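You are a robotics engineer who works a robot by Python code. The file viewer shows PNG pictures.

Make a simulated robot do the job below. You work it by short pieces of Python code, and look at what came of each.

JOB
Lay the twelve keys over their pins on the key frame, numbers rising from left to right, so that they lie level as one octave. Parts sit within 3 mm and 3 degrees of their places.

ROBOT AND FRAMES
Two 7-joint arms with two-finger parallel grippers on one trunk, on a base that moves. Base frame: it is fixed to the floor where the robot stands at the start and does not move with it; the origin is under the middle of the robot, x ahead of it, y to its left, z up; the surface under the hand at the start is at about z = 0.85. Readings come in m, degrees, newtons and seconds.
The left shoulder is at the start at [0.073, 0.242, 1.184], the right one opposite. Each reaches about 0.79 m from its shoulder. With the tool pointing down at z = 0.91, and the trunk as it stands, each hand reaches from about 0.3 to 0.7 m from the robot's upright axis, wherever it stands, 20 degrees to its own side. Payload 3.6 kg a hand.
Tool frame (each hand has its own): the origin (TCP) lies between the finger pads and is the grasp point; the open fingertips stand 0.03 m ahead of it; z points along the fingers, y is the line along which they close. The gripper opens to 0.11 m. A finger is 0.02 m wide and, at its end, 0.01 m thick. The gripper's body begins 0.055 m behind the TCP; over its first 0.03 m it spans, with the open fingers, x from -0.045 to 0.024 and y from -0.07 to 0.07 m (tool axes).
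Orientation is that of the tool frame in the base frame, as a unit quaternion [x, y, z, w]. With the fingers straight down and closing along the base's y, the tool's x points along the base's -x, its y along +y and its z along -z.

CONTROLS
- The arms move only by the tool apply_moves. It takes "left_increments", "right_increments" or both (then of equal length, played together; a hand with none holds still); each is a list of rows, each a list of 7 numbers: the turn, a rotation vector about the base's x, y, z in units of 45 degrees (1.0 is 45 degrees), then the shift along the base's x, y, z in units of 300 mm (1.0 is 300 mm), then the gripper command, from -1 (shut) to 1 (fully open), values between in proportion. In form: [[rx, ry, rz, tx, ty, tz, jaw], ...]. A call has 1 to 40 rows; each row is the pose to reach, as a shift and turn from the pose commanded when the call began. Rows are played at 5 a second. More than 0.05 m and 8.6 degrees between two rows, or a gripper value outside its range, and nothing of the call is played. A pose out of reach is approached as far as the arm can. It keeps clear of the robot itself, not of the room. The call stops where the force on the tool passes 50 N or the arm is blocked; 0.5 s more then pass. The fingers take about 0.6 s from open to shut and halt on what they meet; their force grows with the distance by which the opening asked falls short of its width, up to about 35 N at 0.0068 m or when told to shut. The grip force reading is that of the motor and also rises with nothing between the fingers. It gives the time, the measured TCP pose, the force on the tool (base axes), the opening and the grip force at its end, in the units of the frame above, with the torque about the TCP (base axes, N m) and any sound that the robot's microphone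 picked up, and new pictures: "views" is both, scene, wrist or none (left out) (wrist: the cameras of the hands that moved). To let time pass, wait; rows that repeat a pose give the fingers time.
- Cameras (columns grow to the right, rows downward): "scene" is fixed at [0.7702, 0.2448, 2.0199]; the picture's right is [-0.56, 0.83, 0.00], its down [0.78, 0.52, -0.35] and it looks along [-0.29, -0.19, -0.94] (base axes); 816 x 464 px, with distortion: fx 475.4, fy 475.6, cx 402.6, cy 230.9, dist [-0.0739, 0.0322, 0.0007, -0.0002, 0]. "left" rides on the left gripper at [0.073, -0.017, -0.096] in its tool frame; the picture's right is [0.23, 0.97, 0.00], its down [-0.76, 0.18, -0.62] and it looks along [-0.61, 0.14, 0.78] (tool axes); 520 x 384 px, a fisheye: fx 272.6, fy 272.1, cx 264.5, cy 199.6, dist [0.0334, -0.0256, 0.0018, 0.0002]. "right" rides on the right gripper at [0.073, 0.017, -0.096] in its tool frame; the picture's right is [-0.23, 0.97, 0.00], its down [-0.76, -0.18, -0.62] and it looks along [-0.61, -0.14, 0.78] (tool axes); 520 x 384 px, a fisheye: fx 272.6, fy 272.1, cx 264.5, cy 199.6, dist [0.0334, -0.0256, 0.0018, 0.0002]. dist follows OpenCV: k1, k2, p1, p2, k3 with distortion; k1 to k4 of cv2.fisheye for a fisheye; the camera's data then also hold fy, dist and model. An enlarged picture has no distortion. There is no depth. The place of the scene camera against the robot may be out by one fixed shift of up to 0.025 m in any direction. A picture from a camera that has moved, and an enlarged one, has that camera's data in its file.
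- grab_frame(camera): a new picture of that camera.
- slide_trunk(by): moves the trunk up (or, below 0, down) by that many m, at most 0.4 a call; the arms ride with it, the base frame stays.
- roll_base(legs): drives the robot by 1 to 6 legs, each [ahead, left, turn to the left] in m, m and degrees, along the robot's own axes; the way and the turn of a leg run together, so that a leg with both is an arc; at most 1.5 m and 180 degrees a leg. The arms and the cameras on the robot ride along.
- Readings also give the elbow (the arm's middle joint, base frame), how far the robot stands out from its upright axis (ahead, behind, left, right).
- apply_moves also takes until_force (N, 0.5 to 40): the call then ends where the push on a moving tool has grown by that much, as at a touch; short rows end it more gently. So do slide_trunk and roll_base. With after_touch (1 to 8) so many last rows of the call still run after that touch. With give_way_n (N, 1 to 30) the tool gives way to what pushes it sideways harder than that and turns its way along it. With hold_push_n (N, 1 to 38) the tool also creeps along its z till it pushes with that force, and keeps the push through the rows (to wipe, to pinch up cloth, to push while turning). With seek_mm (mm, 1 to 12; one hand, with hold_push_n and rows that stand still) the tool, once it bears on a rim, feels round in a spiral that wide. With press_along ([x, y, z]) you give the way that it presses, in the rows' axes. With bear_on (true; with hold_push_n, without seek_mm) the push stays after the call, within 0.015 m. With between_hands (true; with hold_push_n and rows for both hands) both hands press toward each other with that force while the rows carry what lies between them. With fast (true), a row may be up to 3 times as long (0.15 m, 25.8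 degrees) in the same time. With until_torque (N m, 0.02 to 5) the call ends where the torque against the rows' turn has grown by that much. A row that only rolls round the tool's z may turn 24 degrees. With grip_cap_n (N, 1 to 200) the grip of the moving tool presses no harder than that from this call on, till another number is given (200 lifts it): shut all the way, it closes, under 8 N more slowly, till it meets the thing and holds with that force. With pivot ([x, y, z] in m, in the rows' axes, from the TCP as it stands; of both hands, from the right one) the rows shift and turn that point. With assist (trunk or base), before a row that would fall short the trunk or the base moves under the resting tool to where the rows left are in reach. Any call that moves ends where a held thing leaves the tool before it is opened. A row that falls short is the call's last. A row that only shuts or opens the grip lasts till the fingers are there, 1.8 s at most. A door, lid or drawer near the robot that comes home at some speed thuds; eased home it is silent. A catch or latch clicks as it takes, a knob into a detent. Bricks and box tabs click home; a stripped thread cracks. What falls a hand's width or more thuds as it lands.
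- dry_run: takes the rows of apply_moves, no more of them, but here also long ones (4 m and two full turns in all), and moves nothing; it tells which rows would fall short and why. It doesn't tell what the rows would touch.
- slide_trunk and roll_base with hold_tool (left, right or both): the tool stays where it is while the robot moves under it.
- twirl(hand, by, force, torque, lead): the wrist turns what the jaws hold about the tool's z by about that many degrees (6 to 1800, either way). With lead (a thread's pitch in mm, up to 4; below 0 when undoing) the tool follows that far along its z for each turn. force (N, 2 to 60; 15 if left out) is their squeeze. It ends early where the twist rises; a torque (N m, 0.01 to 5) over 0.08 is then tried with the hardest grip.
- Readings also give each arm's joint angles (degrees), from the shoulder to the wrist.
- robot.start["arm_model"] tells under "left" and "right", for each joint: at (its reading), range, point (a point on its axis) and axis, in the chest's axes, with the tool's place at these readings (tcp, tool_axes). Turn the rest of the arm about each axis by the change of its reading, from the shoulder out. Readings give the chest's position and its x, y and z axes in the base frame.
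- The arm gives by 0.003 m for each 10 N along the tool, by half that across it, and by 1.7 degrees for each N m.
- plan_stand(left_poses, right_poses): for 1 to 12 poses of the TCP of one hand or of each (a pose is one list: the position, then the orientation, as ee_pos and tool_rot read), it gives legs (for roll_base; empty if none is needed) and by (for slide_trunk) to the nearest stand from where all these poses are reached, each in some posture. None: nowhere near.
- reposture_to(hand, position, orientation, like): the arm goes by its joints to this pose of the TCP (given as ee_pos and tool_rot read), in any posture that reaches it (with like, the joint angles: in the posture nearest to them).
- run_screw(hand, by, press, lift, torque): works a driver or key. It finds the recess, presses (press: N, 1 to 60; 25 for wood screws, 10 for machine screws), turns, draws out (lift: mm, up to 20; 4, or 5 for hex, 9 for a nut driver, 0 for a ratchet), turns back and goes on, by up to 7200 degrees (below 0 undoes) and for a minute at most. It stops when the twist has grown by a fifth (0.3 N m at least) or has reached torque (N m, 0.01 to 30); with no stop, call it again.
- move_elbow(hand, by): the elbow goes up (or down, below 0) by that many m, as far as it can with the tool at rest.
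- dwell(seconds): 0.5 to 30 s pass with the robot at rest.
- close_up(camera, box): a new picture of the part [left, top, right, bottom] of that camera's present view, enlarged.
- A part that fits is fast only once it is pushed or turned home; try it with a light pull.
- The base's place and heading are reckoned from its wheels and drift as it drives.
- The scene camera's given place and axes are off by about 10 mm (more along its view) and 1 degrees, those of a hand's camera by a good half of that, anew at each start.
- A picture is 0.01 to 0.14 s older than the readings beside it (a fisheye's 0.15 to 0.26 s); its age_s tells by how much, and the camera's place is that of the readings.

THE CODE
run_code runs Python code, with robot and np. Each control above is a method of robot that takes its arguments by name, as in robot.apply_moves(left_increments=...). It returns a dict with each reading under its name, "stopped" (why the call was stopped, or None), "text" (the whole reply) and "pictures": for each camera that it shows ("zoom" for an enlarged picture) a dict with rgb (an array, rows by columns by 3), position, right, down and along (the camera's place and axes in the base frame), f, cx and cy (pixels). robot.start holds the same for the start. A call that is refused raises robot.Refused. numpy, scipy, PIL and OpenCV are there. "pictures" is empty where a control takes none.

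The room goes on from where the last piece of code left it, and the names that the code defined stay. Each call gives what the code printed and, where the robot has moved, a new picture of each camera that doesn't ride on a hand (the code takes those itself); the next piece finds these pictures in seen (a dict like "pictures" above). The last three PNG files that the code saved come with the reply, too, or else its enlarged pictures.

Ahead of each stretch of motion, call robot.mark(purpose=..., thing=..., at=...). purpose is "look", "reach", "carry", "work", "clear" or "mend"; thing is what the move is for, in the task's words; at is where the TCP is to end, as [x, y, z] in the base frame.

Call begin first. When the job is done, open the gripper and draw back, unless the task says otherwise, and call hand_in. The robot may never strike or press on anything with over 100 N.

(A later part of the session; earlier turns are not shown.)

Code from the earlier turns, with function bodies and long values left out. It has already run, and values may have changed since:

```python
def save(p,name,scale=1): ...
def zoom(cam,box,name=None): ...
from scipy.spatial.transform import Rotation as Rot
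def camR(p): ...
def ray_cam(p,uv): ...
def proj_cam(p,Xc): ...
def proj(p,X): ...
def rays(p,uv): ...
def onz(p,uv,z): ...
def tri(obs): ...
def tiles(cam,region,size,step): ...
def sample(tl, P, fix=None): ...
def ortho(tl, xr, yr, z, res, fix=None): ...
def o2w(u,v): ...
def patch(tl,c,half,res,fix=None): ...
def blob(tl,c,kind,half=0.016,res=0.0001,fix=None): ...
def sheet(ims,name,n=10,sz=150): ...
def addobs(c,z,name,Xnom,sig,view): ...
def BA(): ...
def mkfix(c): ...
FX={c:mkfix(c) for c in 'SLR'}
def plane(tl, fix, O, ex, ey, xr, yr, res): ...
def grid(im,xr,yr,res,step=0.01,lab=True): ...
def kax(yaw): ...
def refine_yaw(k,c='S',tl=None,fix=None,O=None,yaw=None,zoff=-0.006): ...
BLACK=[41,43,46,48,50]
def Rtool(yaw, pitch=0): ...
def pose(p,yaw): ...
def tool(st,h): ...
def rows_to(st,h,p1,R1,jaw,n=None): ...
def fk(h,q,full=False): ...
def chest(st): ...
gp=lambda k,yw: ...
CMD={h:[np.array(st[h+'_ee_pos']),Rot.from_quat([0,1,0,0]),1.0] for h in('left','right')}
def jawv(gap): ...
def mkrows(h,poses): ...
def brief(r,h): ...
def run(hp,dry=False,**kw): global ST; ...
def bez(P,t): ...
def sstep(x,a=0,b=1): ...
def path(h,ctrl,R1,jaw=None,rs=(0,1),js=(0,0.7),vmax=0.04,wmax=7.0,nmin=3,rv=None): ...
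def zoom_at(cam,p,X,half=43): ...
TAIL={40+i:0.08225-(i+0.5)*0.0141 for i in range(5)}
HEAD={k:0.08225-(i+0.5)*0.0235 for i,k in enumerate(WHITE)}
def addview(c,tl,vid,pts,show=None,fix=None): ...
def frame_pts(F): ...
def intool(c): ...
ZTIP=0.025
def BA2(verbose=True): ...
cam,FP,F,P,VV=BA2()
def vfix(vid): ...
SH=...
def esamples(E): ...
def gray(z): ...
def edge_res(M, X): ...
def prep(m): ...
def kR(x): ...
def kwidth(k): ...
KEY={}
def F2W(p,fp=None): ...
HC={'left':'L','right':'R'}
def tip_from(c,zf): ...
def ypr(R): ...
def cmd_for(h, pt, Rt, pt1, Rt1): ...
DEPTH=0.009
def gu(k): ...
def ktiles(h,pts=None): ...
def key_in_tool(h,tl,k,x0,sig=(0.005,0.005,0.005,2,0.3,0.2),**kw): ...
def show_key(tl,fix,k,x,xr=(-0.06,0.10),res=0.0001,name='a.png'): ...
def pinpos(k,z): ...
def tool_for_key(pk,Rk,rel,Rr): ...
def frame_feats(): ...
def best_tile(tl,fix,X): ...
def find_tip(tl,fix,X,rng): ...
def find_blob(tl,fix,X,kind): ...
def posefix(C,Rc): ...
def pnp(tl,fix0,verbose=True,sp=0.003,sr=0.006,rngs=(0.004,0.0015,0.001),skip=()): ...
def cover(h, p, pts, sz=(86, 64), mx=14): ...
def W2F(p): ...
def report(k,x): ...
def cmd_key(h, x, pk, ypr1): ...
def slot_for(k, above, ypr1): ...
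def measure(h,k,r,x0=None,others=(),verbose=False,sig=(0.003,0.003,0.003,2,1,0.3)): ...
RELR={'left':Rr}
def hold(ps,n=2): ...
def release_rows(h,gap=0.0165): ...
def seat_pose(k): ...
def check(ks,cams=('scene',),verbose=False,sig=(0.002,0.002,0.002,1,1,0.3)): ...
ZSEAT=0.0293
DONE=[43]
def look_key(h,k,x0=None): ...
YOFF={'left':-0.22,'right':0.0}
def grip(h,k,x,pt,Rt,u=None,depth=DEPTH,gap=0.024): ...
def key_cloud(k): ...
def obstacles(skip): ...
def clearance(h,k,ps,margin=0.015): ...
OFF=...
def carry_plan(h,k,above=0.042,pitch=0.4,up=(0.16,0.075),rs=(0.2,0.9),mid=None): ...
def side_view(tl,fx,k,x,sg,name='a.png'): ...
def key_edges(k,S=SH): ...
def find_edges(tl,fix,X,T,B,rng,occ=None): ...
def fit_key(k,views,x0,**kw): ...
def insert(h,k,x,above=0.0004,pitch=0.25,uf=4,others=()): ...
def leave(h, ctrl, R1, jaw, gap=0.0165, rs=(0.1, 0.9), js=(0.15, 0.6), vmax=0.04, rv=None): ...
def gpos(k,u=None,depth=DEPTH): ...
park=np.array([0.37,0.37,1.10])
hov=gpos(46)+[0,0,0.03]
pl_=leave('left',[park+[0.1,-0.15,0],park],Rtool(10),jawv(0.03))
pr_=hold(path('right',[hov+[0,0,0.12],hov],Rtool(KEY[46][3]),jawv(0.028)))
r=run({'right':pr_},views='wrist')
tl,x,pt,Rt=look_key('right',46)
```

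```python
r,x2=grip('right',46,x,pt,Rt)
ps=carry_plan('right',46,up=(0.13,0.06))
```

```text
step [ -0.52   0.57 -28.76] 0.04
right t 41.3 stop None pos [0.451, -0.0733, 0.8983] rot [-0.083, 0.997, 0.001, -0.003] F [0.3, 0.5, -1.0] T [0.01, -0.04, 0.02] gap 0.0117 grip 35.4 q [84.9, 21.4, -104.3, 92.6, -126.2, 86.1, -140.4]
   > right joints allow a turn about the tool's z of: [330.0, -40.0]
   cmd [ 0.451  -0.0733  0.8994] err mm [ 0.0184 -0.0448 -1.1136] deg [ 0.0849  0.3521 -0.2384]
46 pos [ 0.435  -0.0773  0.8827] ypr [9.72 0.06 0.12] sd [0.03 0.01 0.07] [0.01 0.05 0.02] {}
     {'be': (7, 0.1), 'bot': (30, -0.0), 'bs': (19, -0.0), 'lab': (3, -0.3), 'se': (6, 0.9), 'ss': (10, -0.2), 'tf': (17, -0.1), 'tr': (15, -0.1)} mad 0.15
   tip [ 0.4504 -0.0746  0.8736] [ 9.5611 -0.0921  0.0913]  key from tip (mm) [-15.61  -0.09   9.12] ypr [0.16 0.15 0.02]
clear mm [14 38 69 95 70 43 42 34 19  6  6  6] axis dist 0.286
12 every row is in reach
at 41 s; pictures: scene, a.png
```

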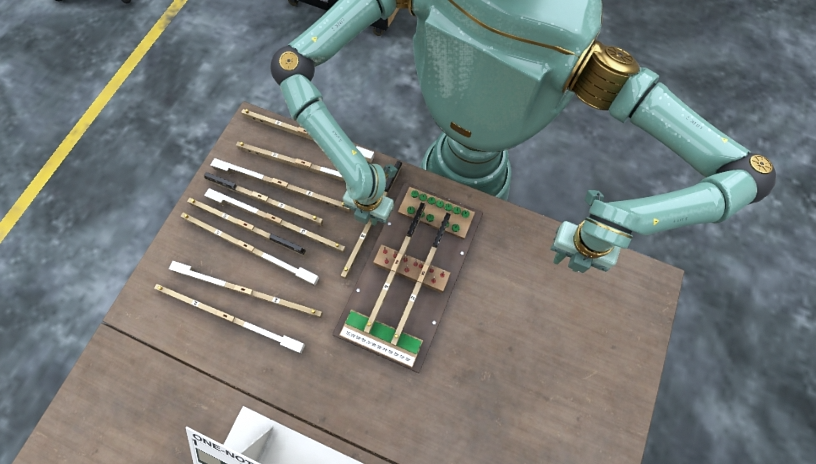

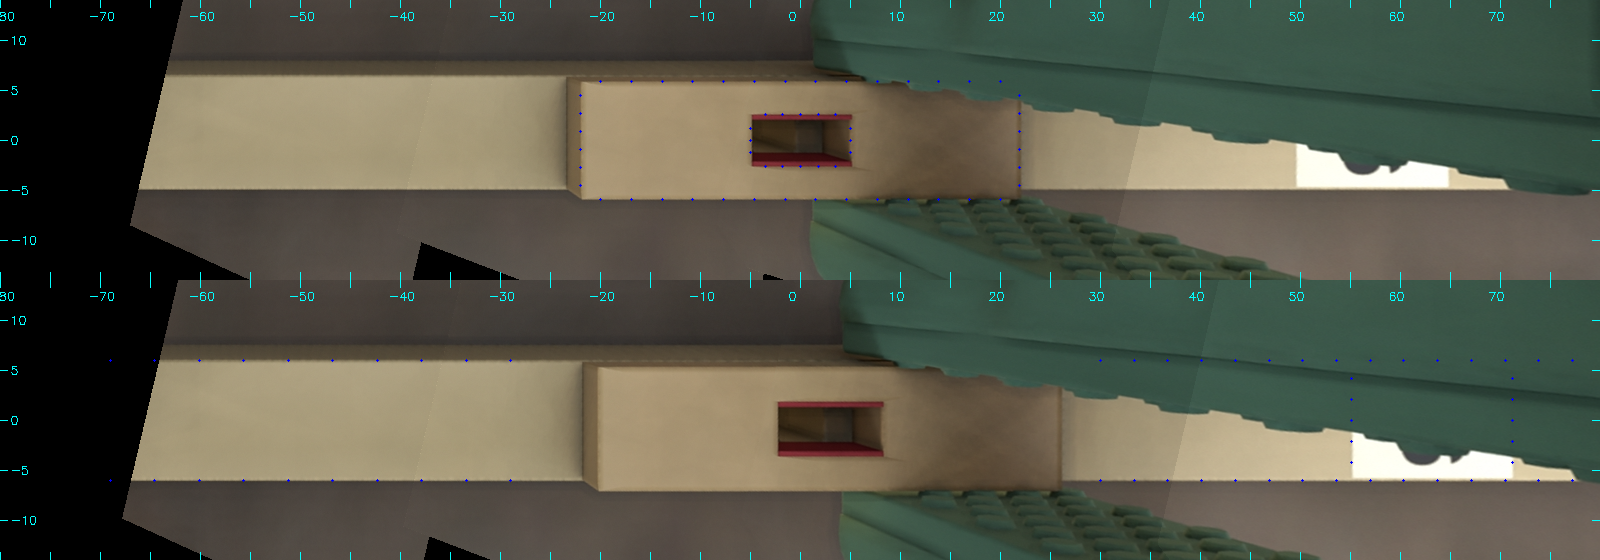

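```python
def carry(h,k,ps,others=('scene',)):
    robot.mark(purpose='carry',thing='key %d'%k,at=list(map(float,ps[-1][0])))
    r=run({h:ps},views='wrist'); save(r['pictures'][h],'a.png',2)
    x,vs=measure(h,k,r,others=others,verbose=False,sig=(0.003,0.003,0.003,2,1,0.4)); return r,x,vs
r,x,vs=carry('right',46,ps)
```

```text
right t 43.8 stop None pos [0.5295, 0.0792, 0.9807] rot [-0.088, 0.996, 0.001, 0.003] F [-0.3, 0.0, -0.5] T [0.02, 0.01, -0.02] gap 0.0117 grip 34.9 q [91.4, -12.5, -100.9, 45.6, -115.0, 95.5, -160.7]
   > right joints allow a turn about the tool's z of: [340.0, -10.0]
   cmd [0.5299 0.0804 0.98  ] err mm [-0.3695 -1.1652  0.6532] deg [ 0.1232 -0.083   0.0254]
pnp shift [1.9  1.17 0.91] [-0.12  0.26 -0.12] sd [0.12 0.15 0.11] [0.04 0.04 0.02] r40:0.06 r41:0.06 r42:0.48 r45:0.05 r50:0.07 r51:0.04 b0:0.07 b1:0.06 b3:0.22 t40:0.06 t41:0.06 t42:0.07 t43:0.07 t44:0.17 t45:0.21 t47:0.25 t48:0.12 t49:0.12 t50:0.13 t51:0.12
   KEY 46 hole-pin [-1.16  0.05] top-pin [-1.44 -0.02] front-pin [-1.15  0.21] above seat 42.82 front 41.27 ypr [-0.06  0.58  0.14]
   KEY 46 hole-pin [-1.18  0.07] top-pin [-1.47  0.01] front-pin [-1.18  0.14] above seat 42.89 front 41.33 ypr [-0.03  0.58  0.13]
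   tip [0.5286 0.0802 0.9562] tip-cmd [-1.35 -0.21  1.17] [-0.08  0.03 -0.02] in hand [-15.51  -0.14   8.85] [0.21 0.3  0.18]
at 44 s; pictures: scene, a.png
```

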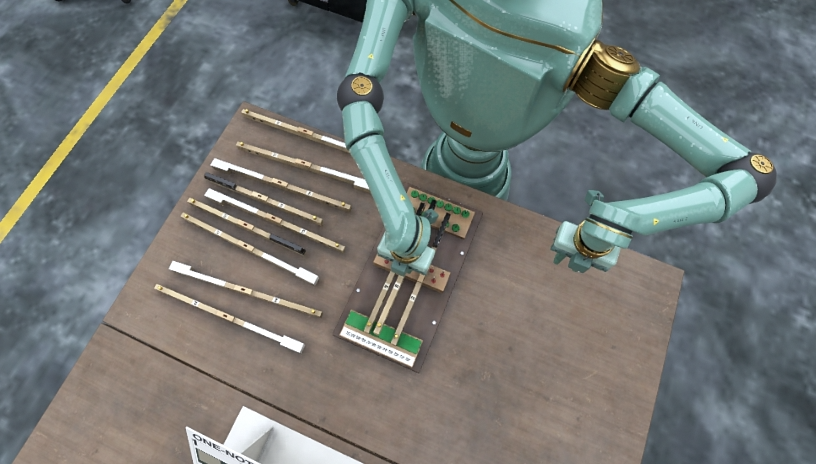

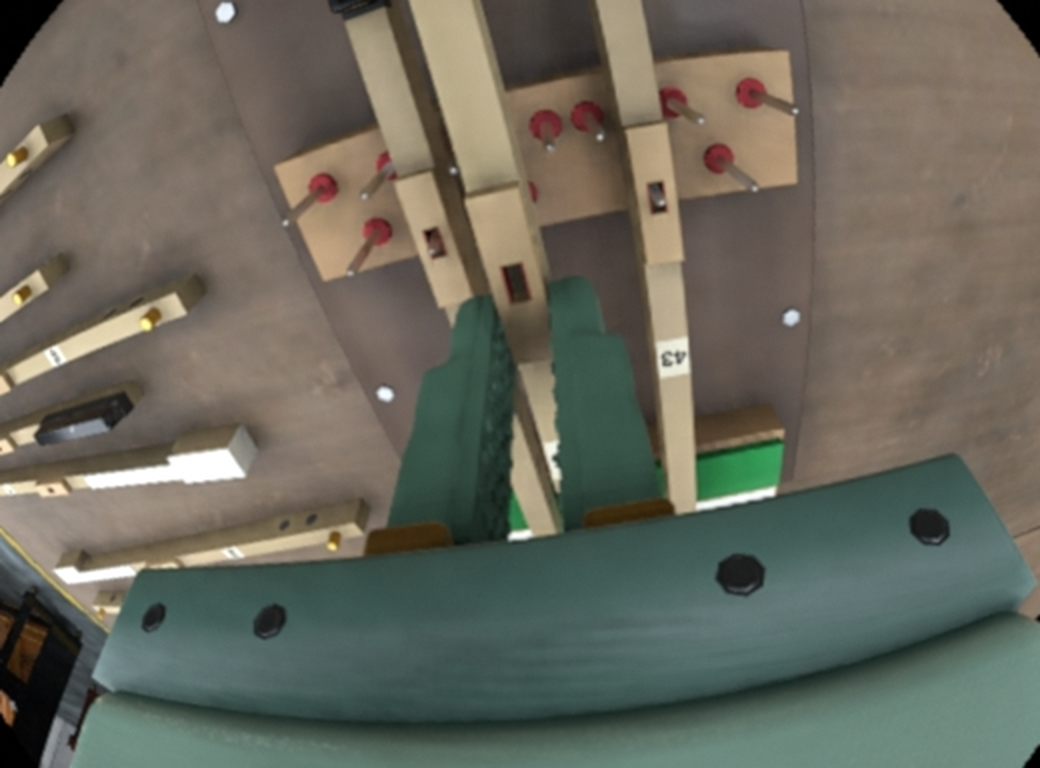

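```python
r,x,vs=insert('right',46,x)
for kk in (48,43):
    xx=fit_key(kk,vs,seat_pose(kk),sig=(0.002,0.002,0.002,1,1,0.3),verbose=False,rngs=(0.0012,0.0006,0.0004)); report(kk,xx)
```

```text
step [  1.41   0.29 -42.58] [ 0.02 -0.33 -0.13]
right t 46.8 stop None pos [0.5308, 0.0803, 0.939] rot [-0.087, 0.996, -0.001, -0.001] F [-2.9, -0.2, 0.4] T [0.05, -0.09, -0.05] gap 0.0117 grip 35.4 q [86.3, -15.8, -102.5, 37.7, -115.0, 92.0, -163.2]
   > right joints allow a turn about the tool's z of: [340.0, -10.0]
   cmd [0.5313 0.0807 0.9375] err mm [-0.4792 -0.3562  1.5315] deg [ 0.0422  0.0517 -0.1137]
pnp shift [ 0.5   0.55 -0.02] [ 0.   -0.04  0.01] sd [0.09 0.12 0.1 ] [0.04 0.04 0.02] r40:0.03 r41:0.03 r44:0.06 r45:0.05 r47:1.27 r50:0.04 r51:0.08 b0:0.15 b1:0.04 b3:0.24 t40:0.14 t41:0.13 t42:0.11 t43:0.12 t44:0.15 t45:0.13 t46:0.14 t47:0.16 t48:0.12 t49:0.10 t50:0.16 t51:0.13
   KEY 46 hole-pin [0.29 0.15] top-pin [0.25 0.24] front-pin [0.29 0.41] above seat 0.51 front 0.29 ypr [-0.1   0.08 -0.19]
   tip [0.5303 0.0806 0.9135] tip-cmd [-0.95  0.03  1.01] [-0.08  0.07 -0.11] in hand [-15.57  -0.09   9.14] [0.12 0.1  0.07]
   KEY 48 hole-pin [-0.09  0.34] top-pin [-0.38  0.44] front-pin [-0.08 -0.5 ] above seat 0.42 front -1.14 ypr [ 0.31  0.58 -0.2 ]
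   KEY 43 hole-pin [-0.02 -0.15] top-pin [ 0.22 -0.14] front-pin [-0.01 -0.77] above seat 0.11 front 1.43 ypr [ 0.23 -0.49 -0.02]
at 47 s; pictures: scene, a.png
```

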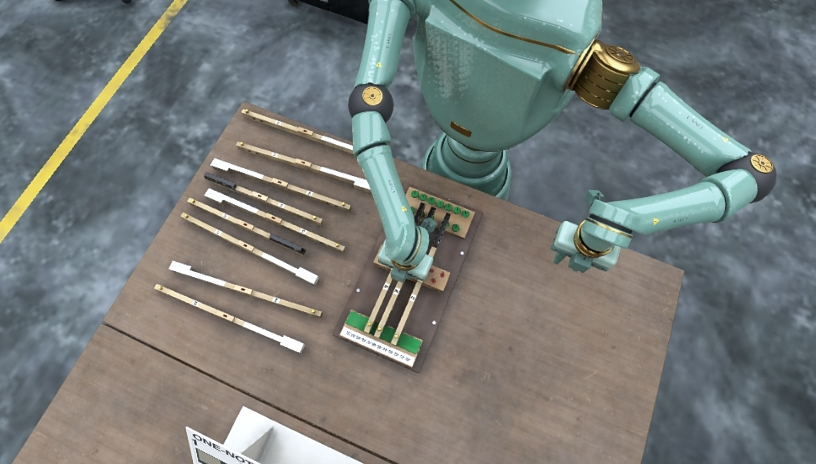

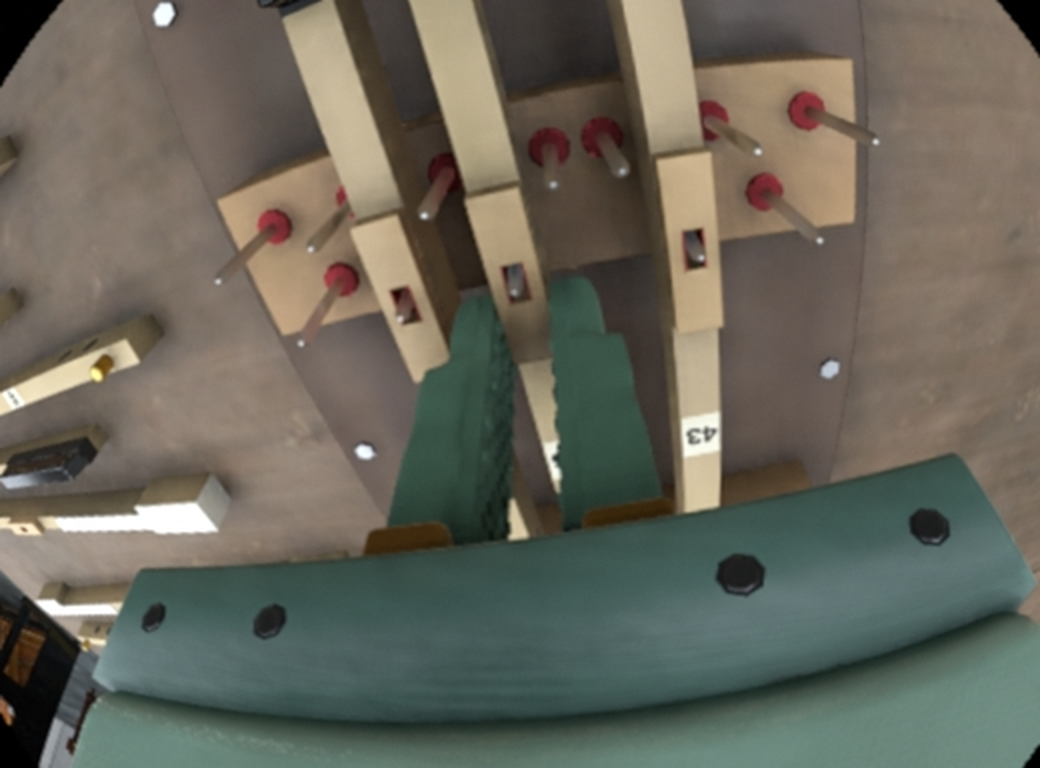

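```python
DONE.append(46); YOFF['right']=0.15
OFF['right']=(np.array([-0.001,-0.0002,0.001]),Rot.from_euler('ZYX',[-0.08,-0.04,-0.03],degrees=True))
def release(h,k,gap=0.0155):
    p0,R0,j0=CMD[h]; j=jawv(gap)
    ps=[(p0,R0,j)]*3+[(p0+[0,0,z],R0,j) for z in(0.005,0.018,0.028)]
    robot.mark(purpose='clear',thing='key %d'%k,at=list(map(float,ps[-1][0])))
    return run({h:ps})
def approach(h,k,yaw,u=None,depth=DEPTH,dry=False,rv=None,up=(0.05,0.1),rs=(0.05,0.9),go=True):
    G=gpos(k,u,depth); hov=G+[0,0,0.03]; p0=CMD[h][0]
    ps=hold(path(h,[p0+[0,0,up[0]],hov+[0,0,up[1]],hov],Rtool(yaw-YOFF[h]),jawv(0.028),rs=rs,rv=rv))
    t=run({h:ps},dry=True); print(len(ps),t,'lowest tips on the way',[round(float(p[0][2])-ZTIP,3) for p in ps])
    if not go or 'every row' not in t: return None
    robot.mark(purpose='reach',thing='key %d'%k,at=list(map(float,G)))
    r=run({h:ps},views='wrist'); save(r['pictures'][h],'a.png',2)
    tl,x,pt,Rt=look_key(h,k); show_key(tl,FX[HC[h]],k,x,xr=(-0.1,0.06),name='b.png'); return x,pt,Rt
r=release('right',46)
A=approach('right',51,KEY[51][3])
```

```text
right t 48.4 stop None pos [0.53, 0.0803, 0.9653] rot [-0.087, 0.996, -0.001, -0.001] F [0.3, -0.6, -0.2] T [-0.02, 0.0, 0.0] gap 0.0157 grip 0.0 q [89.8, -14.1, -102.1, 41.8, -114.3, 94.4, -162.3]
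   > right joints allow a turn about the tool's z of: [340.0, -10.0]
   cmd [0.5313 0.0807 0.9655] err mm [-1.2792 -0.3562 -0.1685] deg [ 0.0422  0.0517 -0.1137]
19 every row is in reach lowest tips on the way [0.952, 0.963, 0.971, 0.975, 0.977, 0.978, 0.978, 0.978, 0.977, 0.976, 0.974, 0.97, 0.965, 0.955, 0.939, 0.918, 0.903, 0.903, 0.903]
right t 52.6 stop None pos [0.4117, -0.3036, 0.9286] rot [0.609, 0.794, 0.0, -0.001] F [0.2, 0.5, -0.9] T [-0.01, -0.01, 0.01] gap 0.0273 grip 0.1 q [80.5, 62.3, -95.6, 112.2, -130.5, 89.7, -79.4]
   > right joints allow a turn about the tool's z of: [280.0, -100.0]
   cmd [ 0.4121 -0.303   0.9282] err mm [-0.3718 -0.608   0.3953] deg [0.0699 0.0907 0.2615]
51 pos [ 0.4178 -0.3176  0.8808] ypr [-74.96   0.26  -0.02] sd [0.01 0.03 0.07] [0.01 0.04 0.02] {}
     {'be': (12, 0.5), 'bot': (56, 0.1), 'bs': (28, -0.6), 'ive': (5, 0.1), 'ivs': (23, 0.5), 'lab': (10, -0.2), 'se': (6, -0.2), 'ss': (10, -0.2), 'tf': (20, -0.2), 'tr': (40, -0.2)} mad 0.27
   tip [ 0.4123 -0.303   0.9022] [-74.9497   0.1129  -0.1219]  key from tip (mm) [ 15.5    1.63 -21.46] ypr [-0.01  0.15  0.1 ]
   key-scene [ 1.63  0.85 -1.42] tip-cmd [ 0.18 -0.01 -0.99] [ 0.29  0.11 -0.12]
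at 53 s; pictures: scene, a.png, b.png
```

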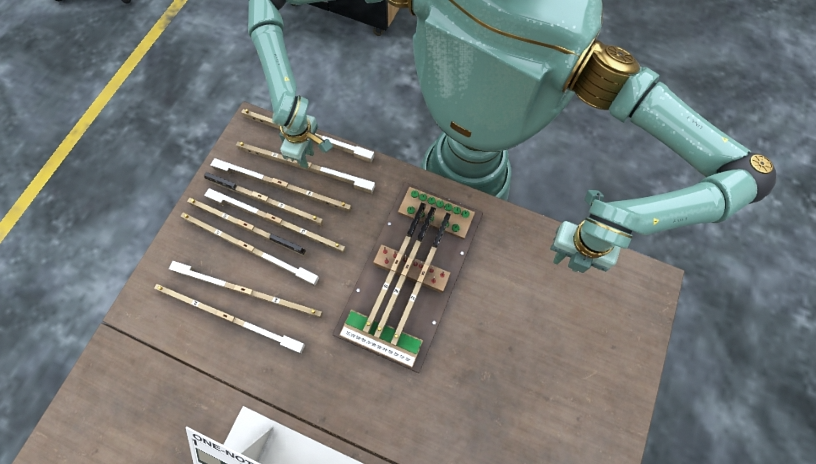

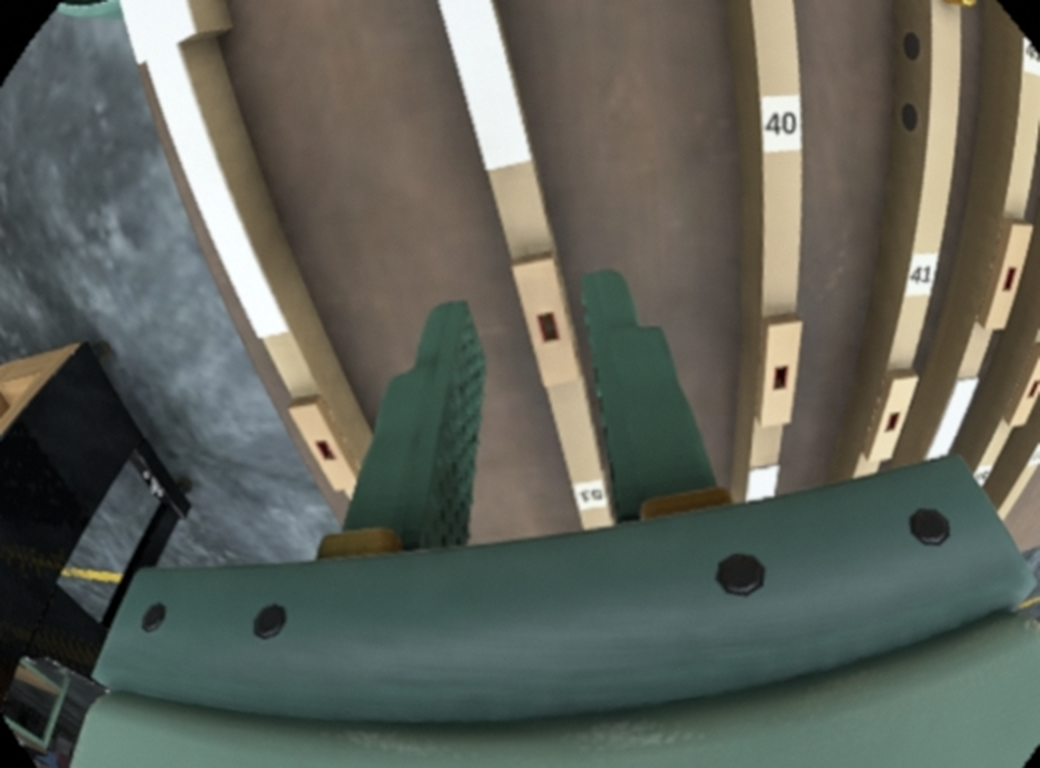

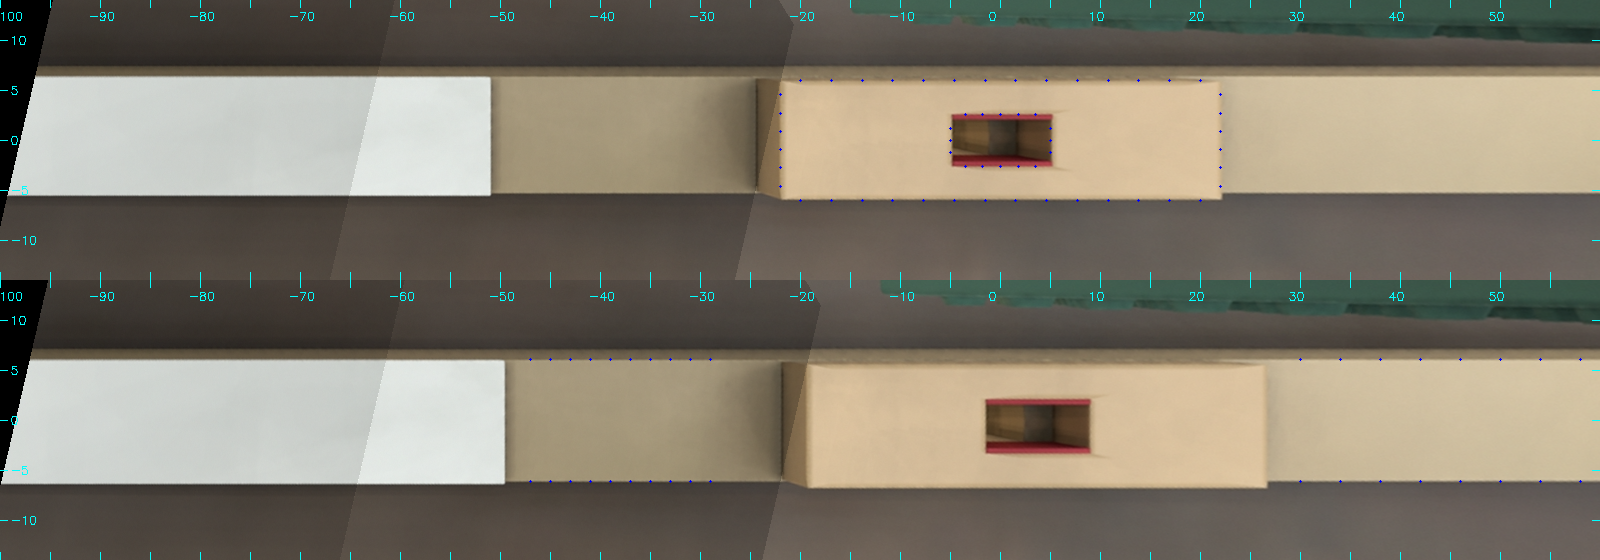

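```python
SH['wi']=0.0002
def _key_edges(k,S=SH):
    h=(kwidth(k)+S['w'])/2; hb=h+S['wb']/2; hi=h+S['wi']/2; o=-0.022 if k in BLACK else 0; z=-S['bh']; E=[]
    for sg in(1,-1):
        E+= [('bs',(-0.020,sg*hb,0),(0.020,sg*hb,0),14,(0,-sg,0)),
             ('be',(sg*S['bl'],-h*0.75,0),(sg*S['bl'],h*0.75,0),6,(-sg,0,0)),
             ('ss',(-0.0035,sg*S['sw'],0),(0.0035,sg*S['sw'],0),5,(0,sg,0)),
             ('se',(sg*S['sl'],-0.0012,0),(sg*S['sl'],0.0012,0),3,(sg,0,0)),
             ('tr',(0.030,sg*h,z),(0.170+o,sg*h,z),36,(0,-sg,0)),
             ('tf',(-0.047+o,sg*h,z),(-0.029,sg*h,z),10,(0,-sg,0)),
             ('lab',(S['lab']+o+sg*S['lh'],-h*0.7,z),(S['lab']+o+sg*S['lh'],h*0.7,z),5,(-sg,0,0))]
        if k not in BLACK: E.append(('ivs',(S['head']+0.004,sg*hi,z+S['ivh']),(S['iv']-0.003,sg*hi,z+S['ivh']),24,(0,-sg,0)))
    E.append(('rear',(S['rear']+o,-h*0.8,z),(S['rear']+o,h*0.8,z),5,(-1,0,0)))
    if k not in BLACK:
        E.append(('ive',(S['iv'],-h*0.7,z+S['ivh']),(S['iv'],h*0.7,z+S['ivh']),7,(-1,0,0)))
        E.append(('front',(S['front'],HEAD[k]-TAIL[k]-0.009,z+S['ivh']),(S['front'],HEAD[k]-TAIL[k]+0.009,z+S['ivh']),6,(1,0,0)))
    return E
def kwidth(k): return 0.01205
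tl=ktiles('right'); x=A[0]
xx=fit_key(51,[(tl,FX['R'])],x,sig=(0.005,0.005,0.005,2,0.3,0.2),free=('w','wb','wi'))
xx=fit_key(51,[(tl,FX['R'])],x,sig=(0.005,0.005,0.005,2,0.3,0.2),free=('wb','wi','ivh','iv'))
xx=fit_key(51,[(tl,FX['R'])],x,sig=(0.005,0.005,0.005,2,0.3,0.2))
```

```text
51 pos [ 0.4178 -0.3176  0.8809] ypr [-74.96   0.24   0.12] sd [0.01 0.04 0.09] [0.01 0.05 0.02] {'w': 0.09, 'wb': -0.3, 'wi': 0.15}
     {'be': (12, 0.4), 'bot': (56, 0.1), 'bs': (28, -0.2), 'ive': (7, 0.1), 'ivs': (23, -0.0), 'lab': (10, -0.2), 'se': (6, -0.2), 'ss': (10, -0.3), 'tf': (20, 0.1), 'tr': (40, 0.0)} mad 0.22
51 pos [ 0.4178 -0.3169  0.8821] ypr [-74.99  -0.15  -0.02] sd [0.01 0.08 0.15] [0.01 0.05 0.03] {'wb': -0.31, 'wi': 0.11, 'ivh': 1.45, 'iv': -49.55}
     {'be': (12, -0.4), 'bot': (57, 0.2), 'bs': (28, -0.2), 'ive': (7, -0.0), 'ivs': (23, -0.0), 'lab': (10, -0.1), 'se': (6, 0.0), 'ss': (10, -0.0), 'tf': (20, -0.0), 'tr': (40, 0.1)} mad 0.2
51 pos [ 0.4178 -0.3175  0.8812] ypr [-74.98   0.1    0.08] sd [0.01 0.03 0.06] [0.   0.03 0.02] {}
     {'be': (12, 0.3), 'bot': (57, 0.1), 'bs': (28, -0.0), 'ive': (7, 0.3), 'ivs': (23, 0.0), 'lab': (10, -0.1), 'se': (6, -0.2), 'ss': (10, -0.2), 'tf': (20, 0.4), 'tr': (40, 0.3)} mad 0.23
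at 53 s; pictures: 429_zoom.png, 430_zoom.png, 431_zoom.png
```

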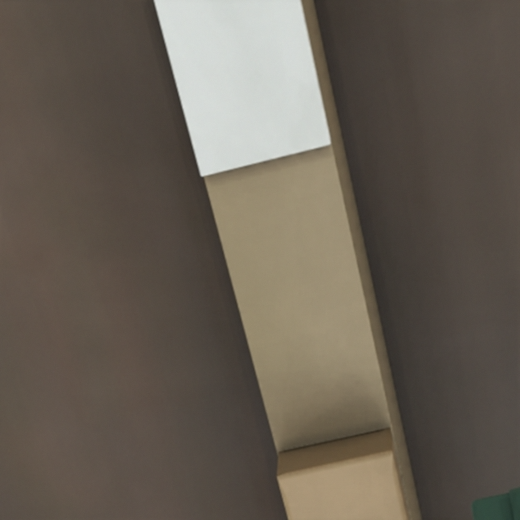

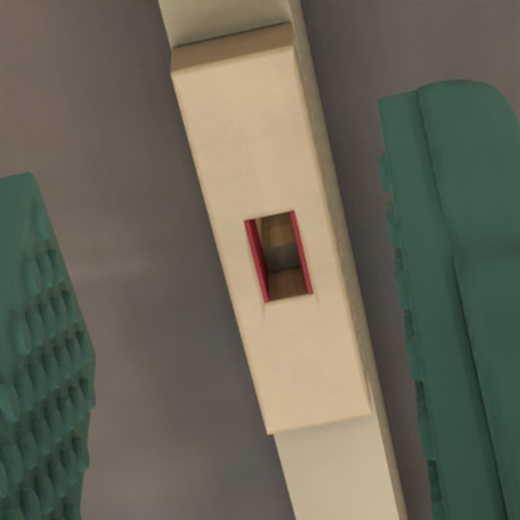

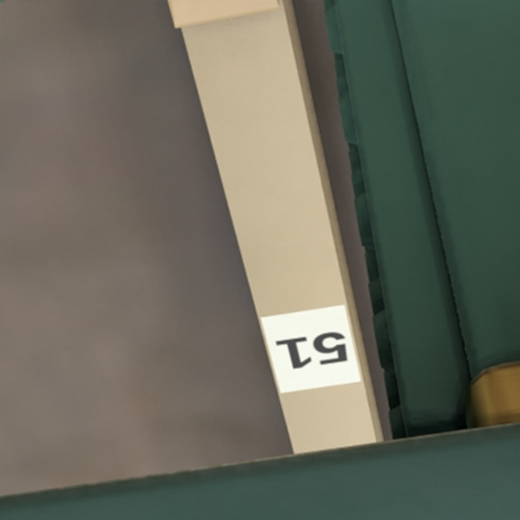

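```python
SH.update(w=0.00003,wb=-0.00029,wi=0.00016)
x=fit_key(51,[(tl,FX['R'])],x,sig=(0.005,0.005,0.005,2,0.3,0.2))
r,x2=grip('right',51,x,A[1],A[2])
ps=carry_plan('right',51,up=(0.14,0.08),rs=(0.18,0.9))
```

```text
51 pos [ 0.4178 -0.3175  0.8811] ypr [-74.98   0.1    0.08] sd [0.01 0.03 0.06] [0.   0.03 0.02] {}
     {'be': (12, 0.4), 'bot': (57, 0.1), 'bs': (28, -0.0), 'ive': (7, 0.3), 'ivs': (23, 0.1), 'lab': (10, -0.1), 'se': (6, -0.2), 'ss': (10, -0.2), 'tf': (20, 0.3), 'tr': (40, 0.2)} mad 0.22
   step [  1.44   0.97 -30.09] -0.18
right t 55.1 stop None pos [0.4138, -0.303, 0.8988] rot [0.612, 0.791, -0.001, -0.001] F [-0.6, -0.2, -0.5] T [0.01, -0.01, 0.0] gap 0.0116 grip 35.3 q [76.8, 60.5, -96.1, 109.1, -131.5, 85.8, -77.8]
   > right joints allow a turn about the tool's z of: [270.0, -100.0]
   cmd [ 0.4135 -0.302   0.8981] err mm [ 0.2882 -0.9781  0.6836] deg [-0.0206  0.1607 -0.0434]
51 pos [ 0.4166 -0.3171  0.8819] ypr [-75.16  -0.16  -0.1 ] sd [0.01 0.02 0.04] [0.01 0.06 0.02] {}
     {'be': (8, 3.1), 'bot': (30, 0.0), 'bs': (11, -0.2), 'ive': (7, 0.1), 'ivs': (23, 0.0), 'se': (6, -0.1), 'ss': (6, -0.1), 'tf': (20, 0.3), 'tr': (5, 0.2)} mad 0.16
   tip [ 0.4126 -0.3019  0.8724] [-75.4694   0.1296  -0.3066]  key from tip (mm) [15.82  0.    9.44] ypr [ 0.31 -0.29  0.21]
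clear mm [13 38 69 92 76 84 90 82 85 92 94 94 95 87 85 80 35 18  5  5  5] axis dist 0.289
21 every row is in reach
at 55 s; pictures: scene, a.png
```

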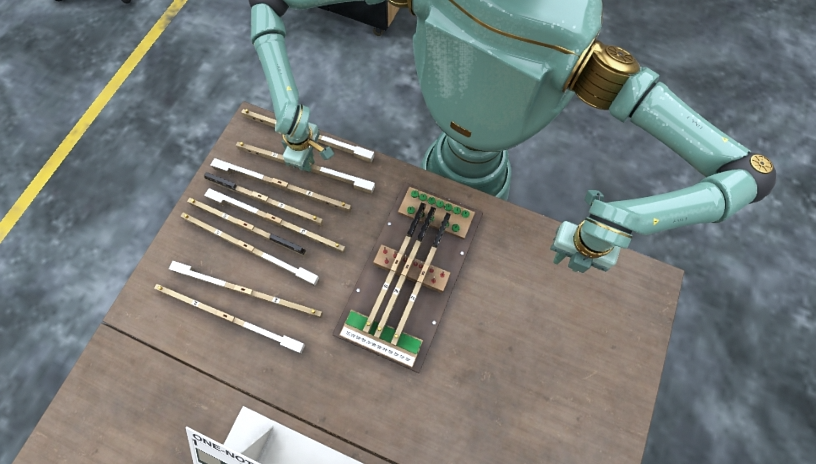

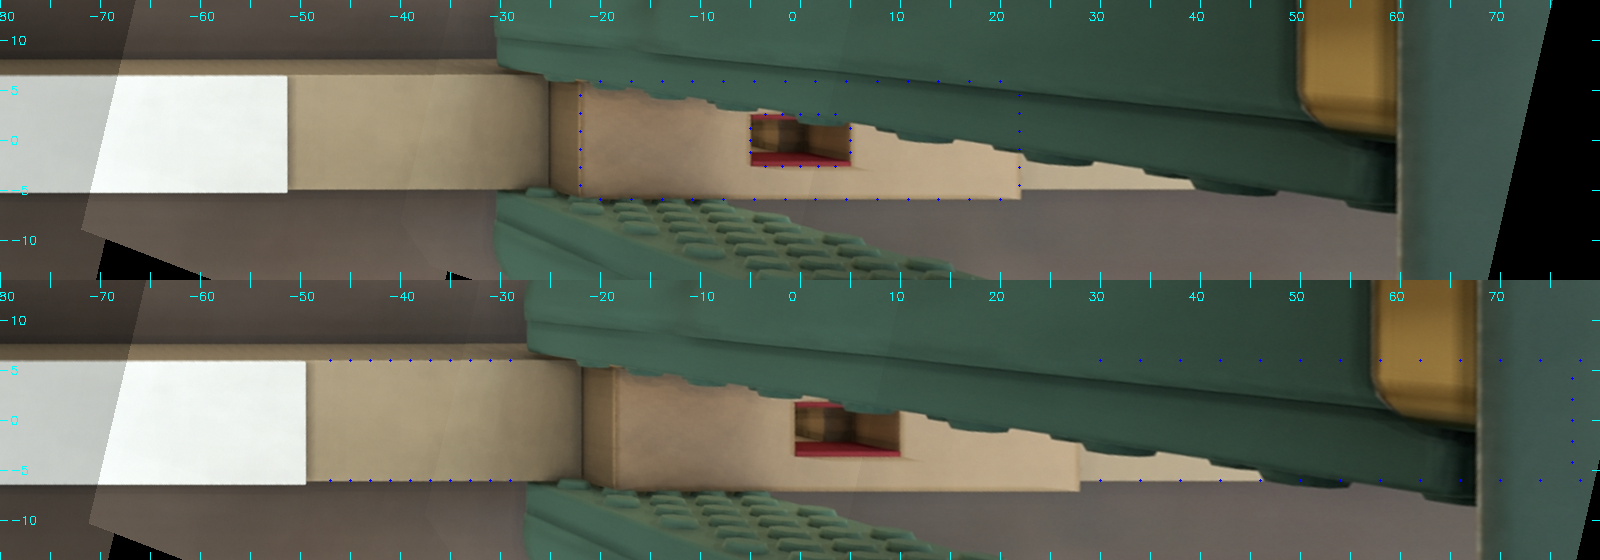

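```python
RELR['right']=Rot.from_euler('ZYX',[0.25,-0.05,0.15],degrees=True)
ps=carry_plan('right',51,up=(0.14,0.08),rs=(0.18,0.9))
r,x,vs=carry('right',51,ps,others=('scene','left'))
for v in ([vs[0],vs[1]],[vs[0],vs[2]],[vs[1],vs[2]]):
    xx=fit_key(51,v,x,sig=(0.003,0.003,0.003,2,1,0.4)); report(51,xx)
save(robot.grab_frame(camera='left')['pictures']['left'],'b.png',2)
```

```text
clear mm [14 39 70 92 77 85 90 81 84 92 94 94 95 87 85 80 35 18  5  5  5] axis dist 0.289
21 every row is in reach
right t 59.6 stop None pos [0.4916, 0.0044, 0.979] rot [-0.088, 0.996, -0.002, 0.001] F [0.3, -0.3, -1.1] T [-0.01, 0.05, 0.02] gap 0.0116 grip 35.3 q [93.0, 7.1, -100.4, 77.4, -118.9, 94.5, -147.8]
   > right joints allow a turn about the tool's z of: [340.0, -20.0]
   cmd [0.4902 0.0049 0.9786] err mm [ 1.3731 -0.4938  0.4298] deg [-0.1635  0.197   0.0352]
pnp shift [0.63 0.2  0.86] [ 0.07  0.05 -0.12] sd [0.16 0.14 0.14] [0.05 0.04 0.03] r40:0.05 r41:0.70 r44:0.03 r49:0.11 b0:0.04 b2:0.11 t40:0.09 t41:0.14 f41:0.05 t42:0.09 t43:0.09 t44:0.05 t45:0.05 t46:0.11 t47:0.06 t48:0.09 t49:0.07
   KEY 51 hole-pin [ 0.32 -0.06] top-pin [ 0.25 -0.19] front-pin [ 0.33 -0.02] above seat 40.98 front 40.53 ypr [-0.02  0.15  0.26]
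   KEY 51 hole-pin [ 0.43 -0.04] top-pin [ 0.29 -0.17] front-pin [ 0.43 -0.12] above seat 40.97 front 40.08 ypr [0.03 0.29 0.27]
   tip [0.4898 0.0046 0.9537] tip-cmd [-0.59 -0.24  0.11] [-0.01 -0.03  0.05] in hand [15.9  -0.06  9.32] [0.21 0.01 0.33]
51 pos [0.5056 0.0073 0.9626] ypr [10.23  0.13  0.35] sd [0.02 0.01 0.04] [0.01 0.03 0.03] {}
     {'be': (14, 0.8), 'bot': (23, -0.1), 'bs': (25, 0.1), 'front': (6, -0.1), 'ive': (9, -0.2), 'ivs': (27, 0.3), 'lab': (10, 0.0), 'rear': (5, 1.3), 'se': (9, -0.6), 'ss': (10, -0.3), 'tf': (21, 0.6), 'tr': (76, 0.1)} mad 0.23
   KEY 51 hole-pin [ 0.49 -0.09] top-pin [ 0.42 -0.25] front-pin [ 0.49 -0.08] above seat 40.46 front 40.08 ypr [-0.    0.13  0.35]
51 pos [0.5053 0.0073 0.9632] ypr [10.23  0.24  0.25] sd [0.02 0.01 0.03] [0.01 0.02 0.02] {}
     {'be': (6, 3.1), 'bot': (23, -0.0), 'bs': (9, -0.3), 'ive': (14, 0.2), 'ivs': (27, -0.1), 'lab': (6, 0.3), 'rear': (5, 0.1), 'se': (6, 0.2), 'ss': (6, -0.0), 'tf': (31, 0.2), 'tr': (48, 0.2)} mad 0.23
   KEY 51 hole-pin [ 0.35 -0.05] top-pin [ 0.24 -0.17] front-pin [ 0.36 -0.05] above seat 41.06 front 40.33 ypr [-0.    0.24  0.25]
51 pos [0.5058 0.0076 0.9633] ypr [10.23  0.21 -0.19] sd [0.04 0.03 0.04] [0.02 0.02 0.17] {}
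     {'be': (6, 0.6), 'bs': (15, -0.1), 'front': (6, 0.1), 'ive': (9, -0.8), 'ivs': (8, -0.3), 'lab': (16, -0.1), 'rear': (10, 0.2), 'se': (3, -0.5), 'ss': (3, 0.2), 'tf': (12, 0.0), 'tr': (114, 0.1)} mad 0.14
   KEY 51 hole-pin [ 0.81 -0.12] top-pin [ 0.7  -0.03] front-pin [ 0.81 -0.11] above seat 41.15 front 40.48 ypr [-0.    0.21 -0.19]
at 60 s; pictures: scene, a.png, b.png
```

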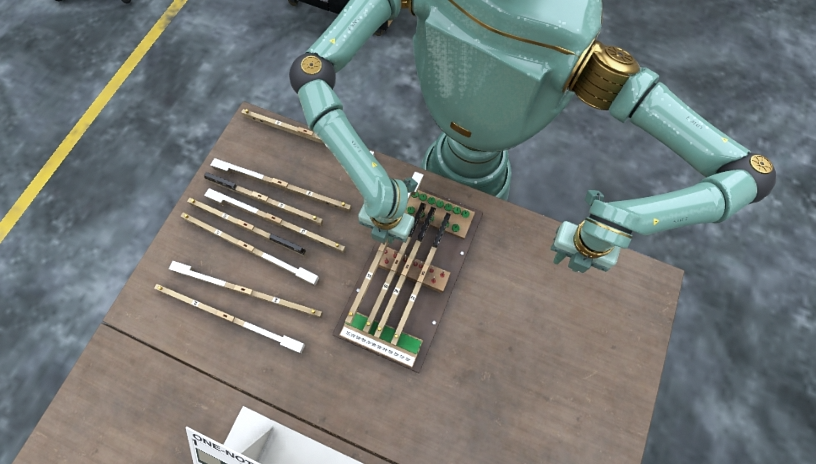

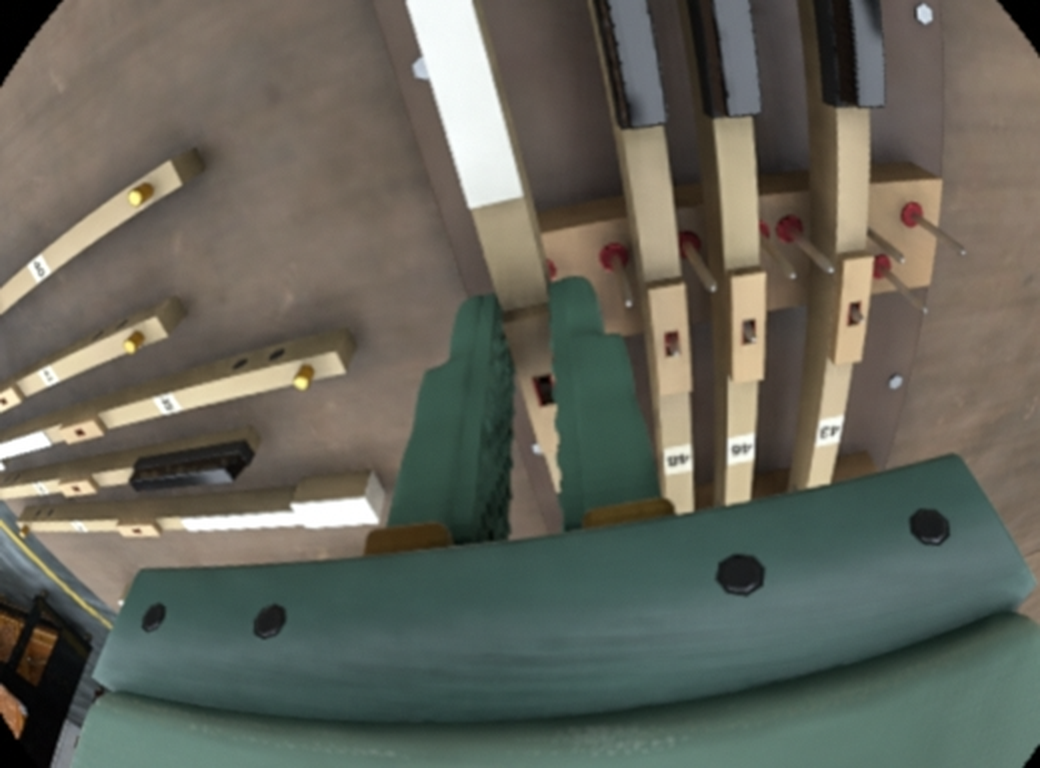

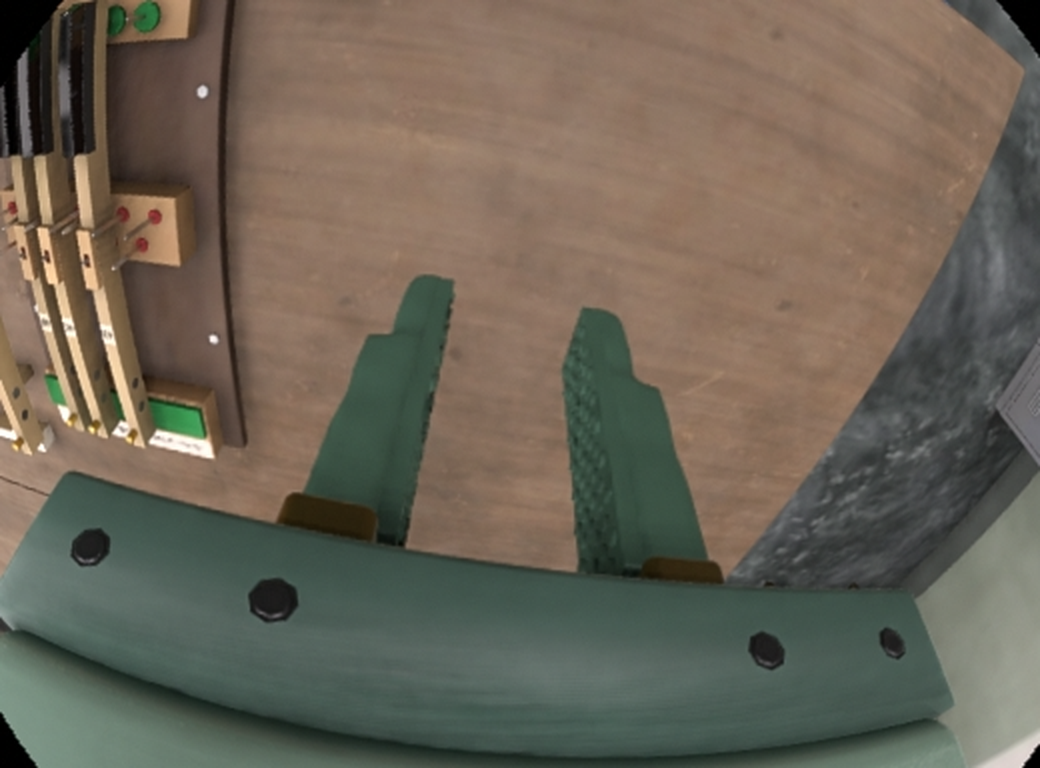

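```python
r,x,vs=insert('right',51,x,others=('left',))
```

```text
step [ -0.44   0.18 -40.56] [-0.03 -0.04 -0.27]
right t 62.6 stop None pos [0.4897, 0.0047, 0.9383] rot [-0.088, 0.996, -0.002, 0.002] F [0.1, 0.0, -1.0] T [-0.02, 0.03, -0.03] gap 0.0116 grip 35.2 q [88.8, 6.3, -102.2, 75.2, -120.5, 90.4, -146.7]
   > right joints allow a turn about the tool's z of: [340.0, -30.0]
   cmd [0.4898 0.0051 0.938 ] err mm [-0.0861 -0.369   0.2872] deg [0.1162 0.0888 0.0622]
pnp shift [ 1.13  0.83 -0.59] [ 0.08 -0.03  0.01] sd [0.1  0.1  0.09] [0.03 0.04 0.02] r40:0.04 r44:0.05 r49:0.13 b0:0.01 b1:0.13 b2:0.24 b3:0.10 t40:0.16 t41:0.12 t42:0.04 t43:0.10 t44:0.09 t45:0.04 t46:0.07 t47:0.03 t48:0.06 t49:0.03 t51:0.14
   KEY 51 hole-pin [ 0.36 -0.01] top-pin [ 0.12 -0.13] front-pin [ 0.37 -0.12] above seat 0.70 front -0.84 ypr [0.04 0.5  0.26]
   KEY 51 hole-pin [ 0.12 -0.02] top-pin [ 0.03 -0.12] front-pin [0.12 0.02] above seat 0.79 front 0.22 ypr [-0.02  0.19  0.2 ]
   tip [0.4896 0.0047 0.9135] tip-cmd [-0.37 -0.27  0.46] [0.03 0.04 0.25] in hand [15.85 -0.09  9.33] [ 0.15 -0.13  0.33]
at 63 s; pictures: scene, a.png
```

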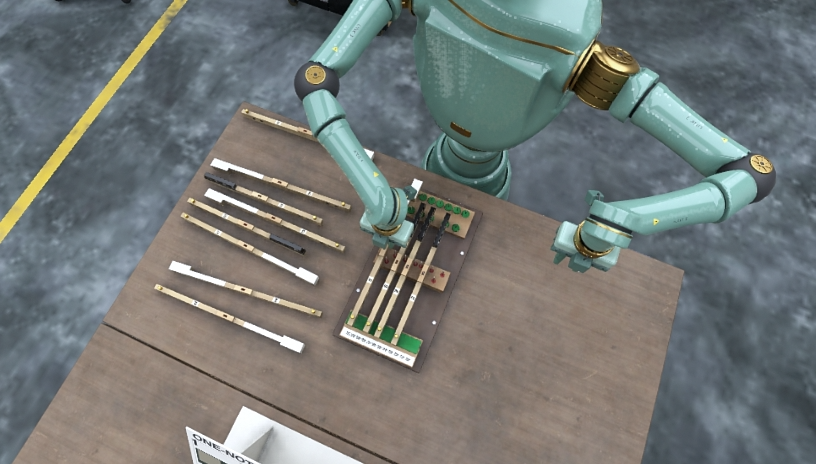

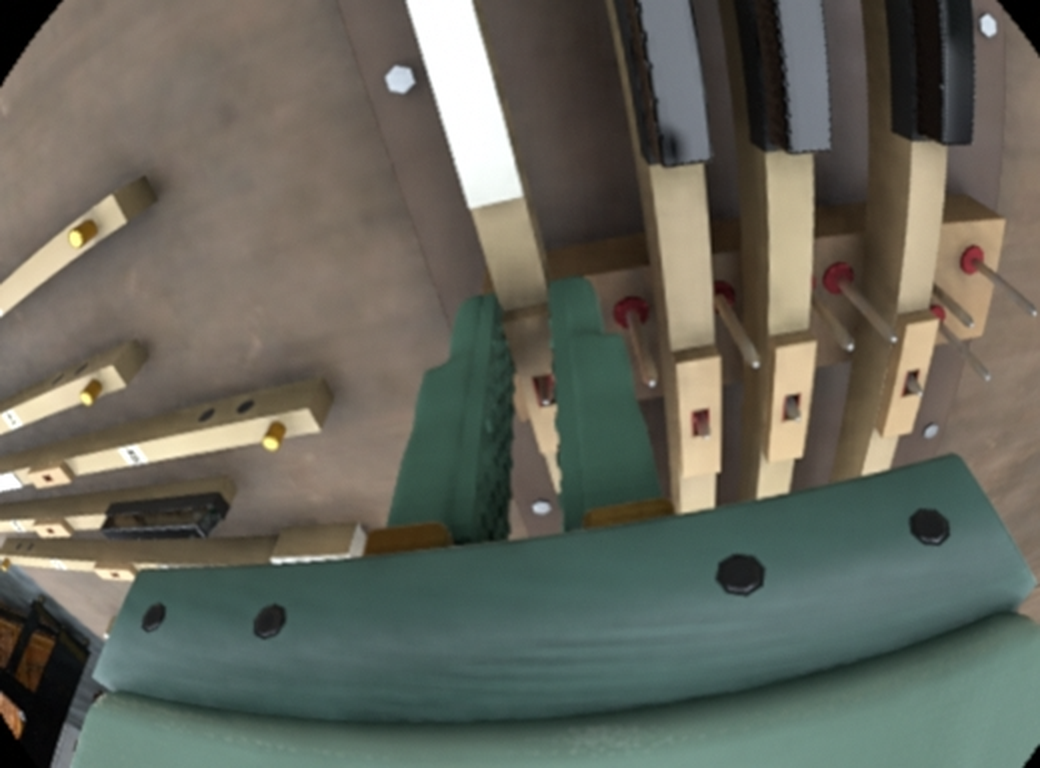

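```python
DONE.append(51); D2=0.0078
r=release('right',51)
A=approach('right',49,KEY[49][3],depth=D2)
vs=check([51,46],cams=('scene','left'))
```

```text
right t 64.2 stop None pos [0.4898, 0.0039, 0.9659] rot [-0.088, 0.996, -0.001, 0.002] F [0.0, 0.0, -0.3] T [0.01, -0.01, 0.01] gap 0.0157 grip 0.1 q [91.9, 7.0, -101.4, 77.1, -118.9, 92.7, -147.1]
   > right joints allow a turn about the tool's z of: [340.0, -30.0]
   cmd [0.4898 0.0051 0.966 ] err mm [ 0.0139 -1.169  -0.1128] deg [0.2304 0.0988 0.0625]
19 every row is in reach lowest tips on the way [0.953, 0.964, 0.972, 0.975, 0.978, 0.979, 0.979, 0.979, 0.978, 0.977, 0.975, 0.971, 0.966, 0.957, 0.94, 0.92, 0.904, 0.904, 0.904]
right t 68.1 stop None pos [0.3312, -0.3603, 0.9308] rot [0.629, 0.777, 0.001, 0.0] F [-0.1, 0.3, -1.0] T [0.01, -0.01, -0.01] gap 0.0273 grip 0.0 q [78.6, 80.7, -97.7, 126.3, -132.2, 85.5, -78.3]
   > right joints allow a turn about the tool's z of: [250.0, -90.0]
   cmd [ 0.3315 -0.3586  0.9294] err mm [-0.3237 -1.7085  1.3953] deg [ 0.0892 -0.072  -0.1294]
49 pos [ 0.3361 -0.3738  0.8816] ypr [-77.57   0.3    0.15] sd [0.01 0.03 0.07] [0.01 0.03 0.02] {}
     {'be': (12, -0.3), 'bot': (56, 0.1), 'bs': (28, 0.1), 'ive': (7, 0.0), 'ivs': (23, -0.0), 'lab': (10, 0.1), 'se': (6, -0.1), 'ss': (10, -0.3), 'tf': (20, 0.0), 'tr': (42, -0.1)} mad 0.21
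   tip [ 0.3314 -0.3592  0.9052] [-77.8897   0.0143   0.0078]  key from tip (mm) [ 15.29   1.52 -23.66] ypr [0.32 0.29 0.14]
   key-scene [ 1.17  0.43 -0.61] tip-cmd [-0.12 -0.57  0.84] [-0.04  0.01  0.01]
   KEY 51 hole-pin [ 0.01 -0.47] top-pin [ 0.03 -0.25] front-pin [ 0.02 -0.34] above seat 0.12 front 0.17 ypr [-0.04 -0.03 -0.45]
   KEY 46 hole-pin [0.32 0.03] top-pin [0.31 0.12] front-pin [0.32 0.32] above seat -0.01 front -0.09 ypr [-0.1   0.03 -0.17]
at 68 s; pictures: scene, a.png, b.png
```

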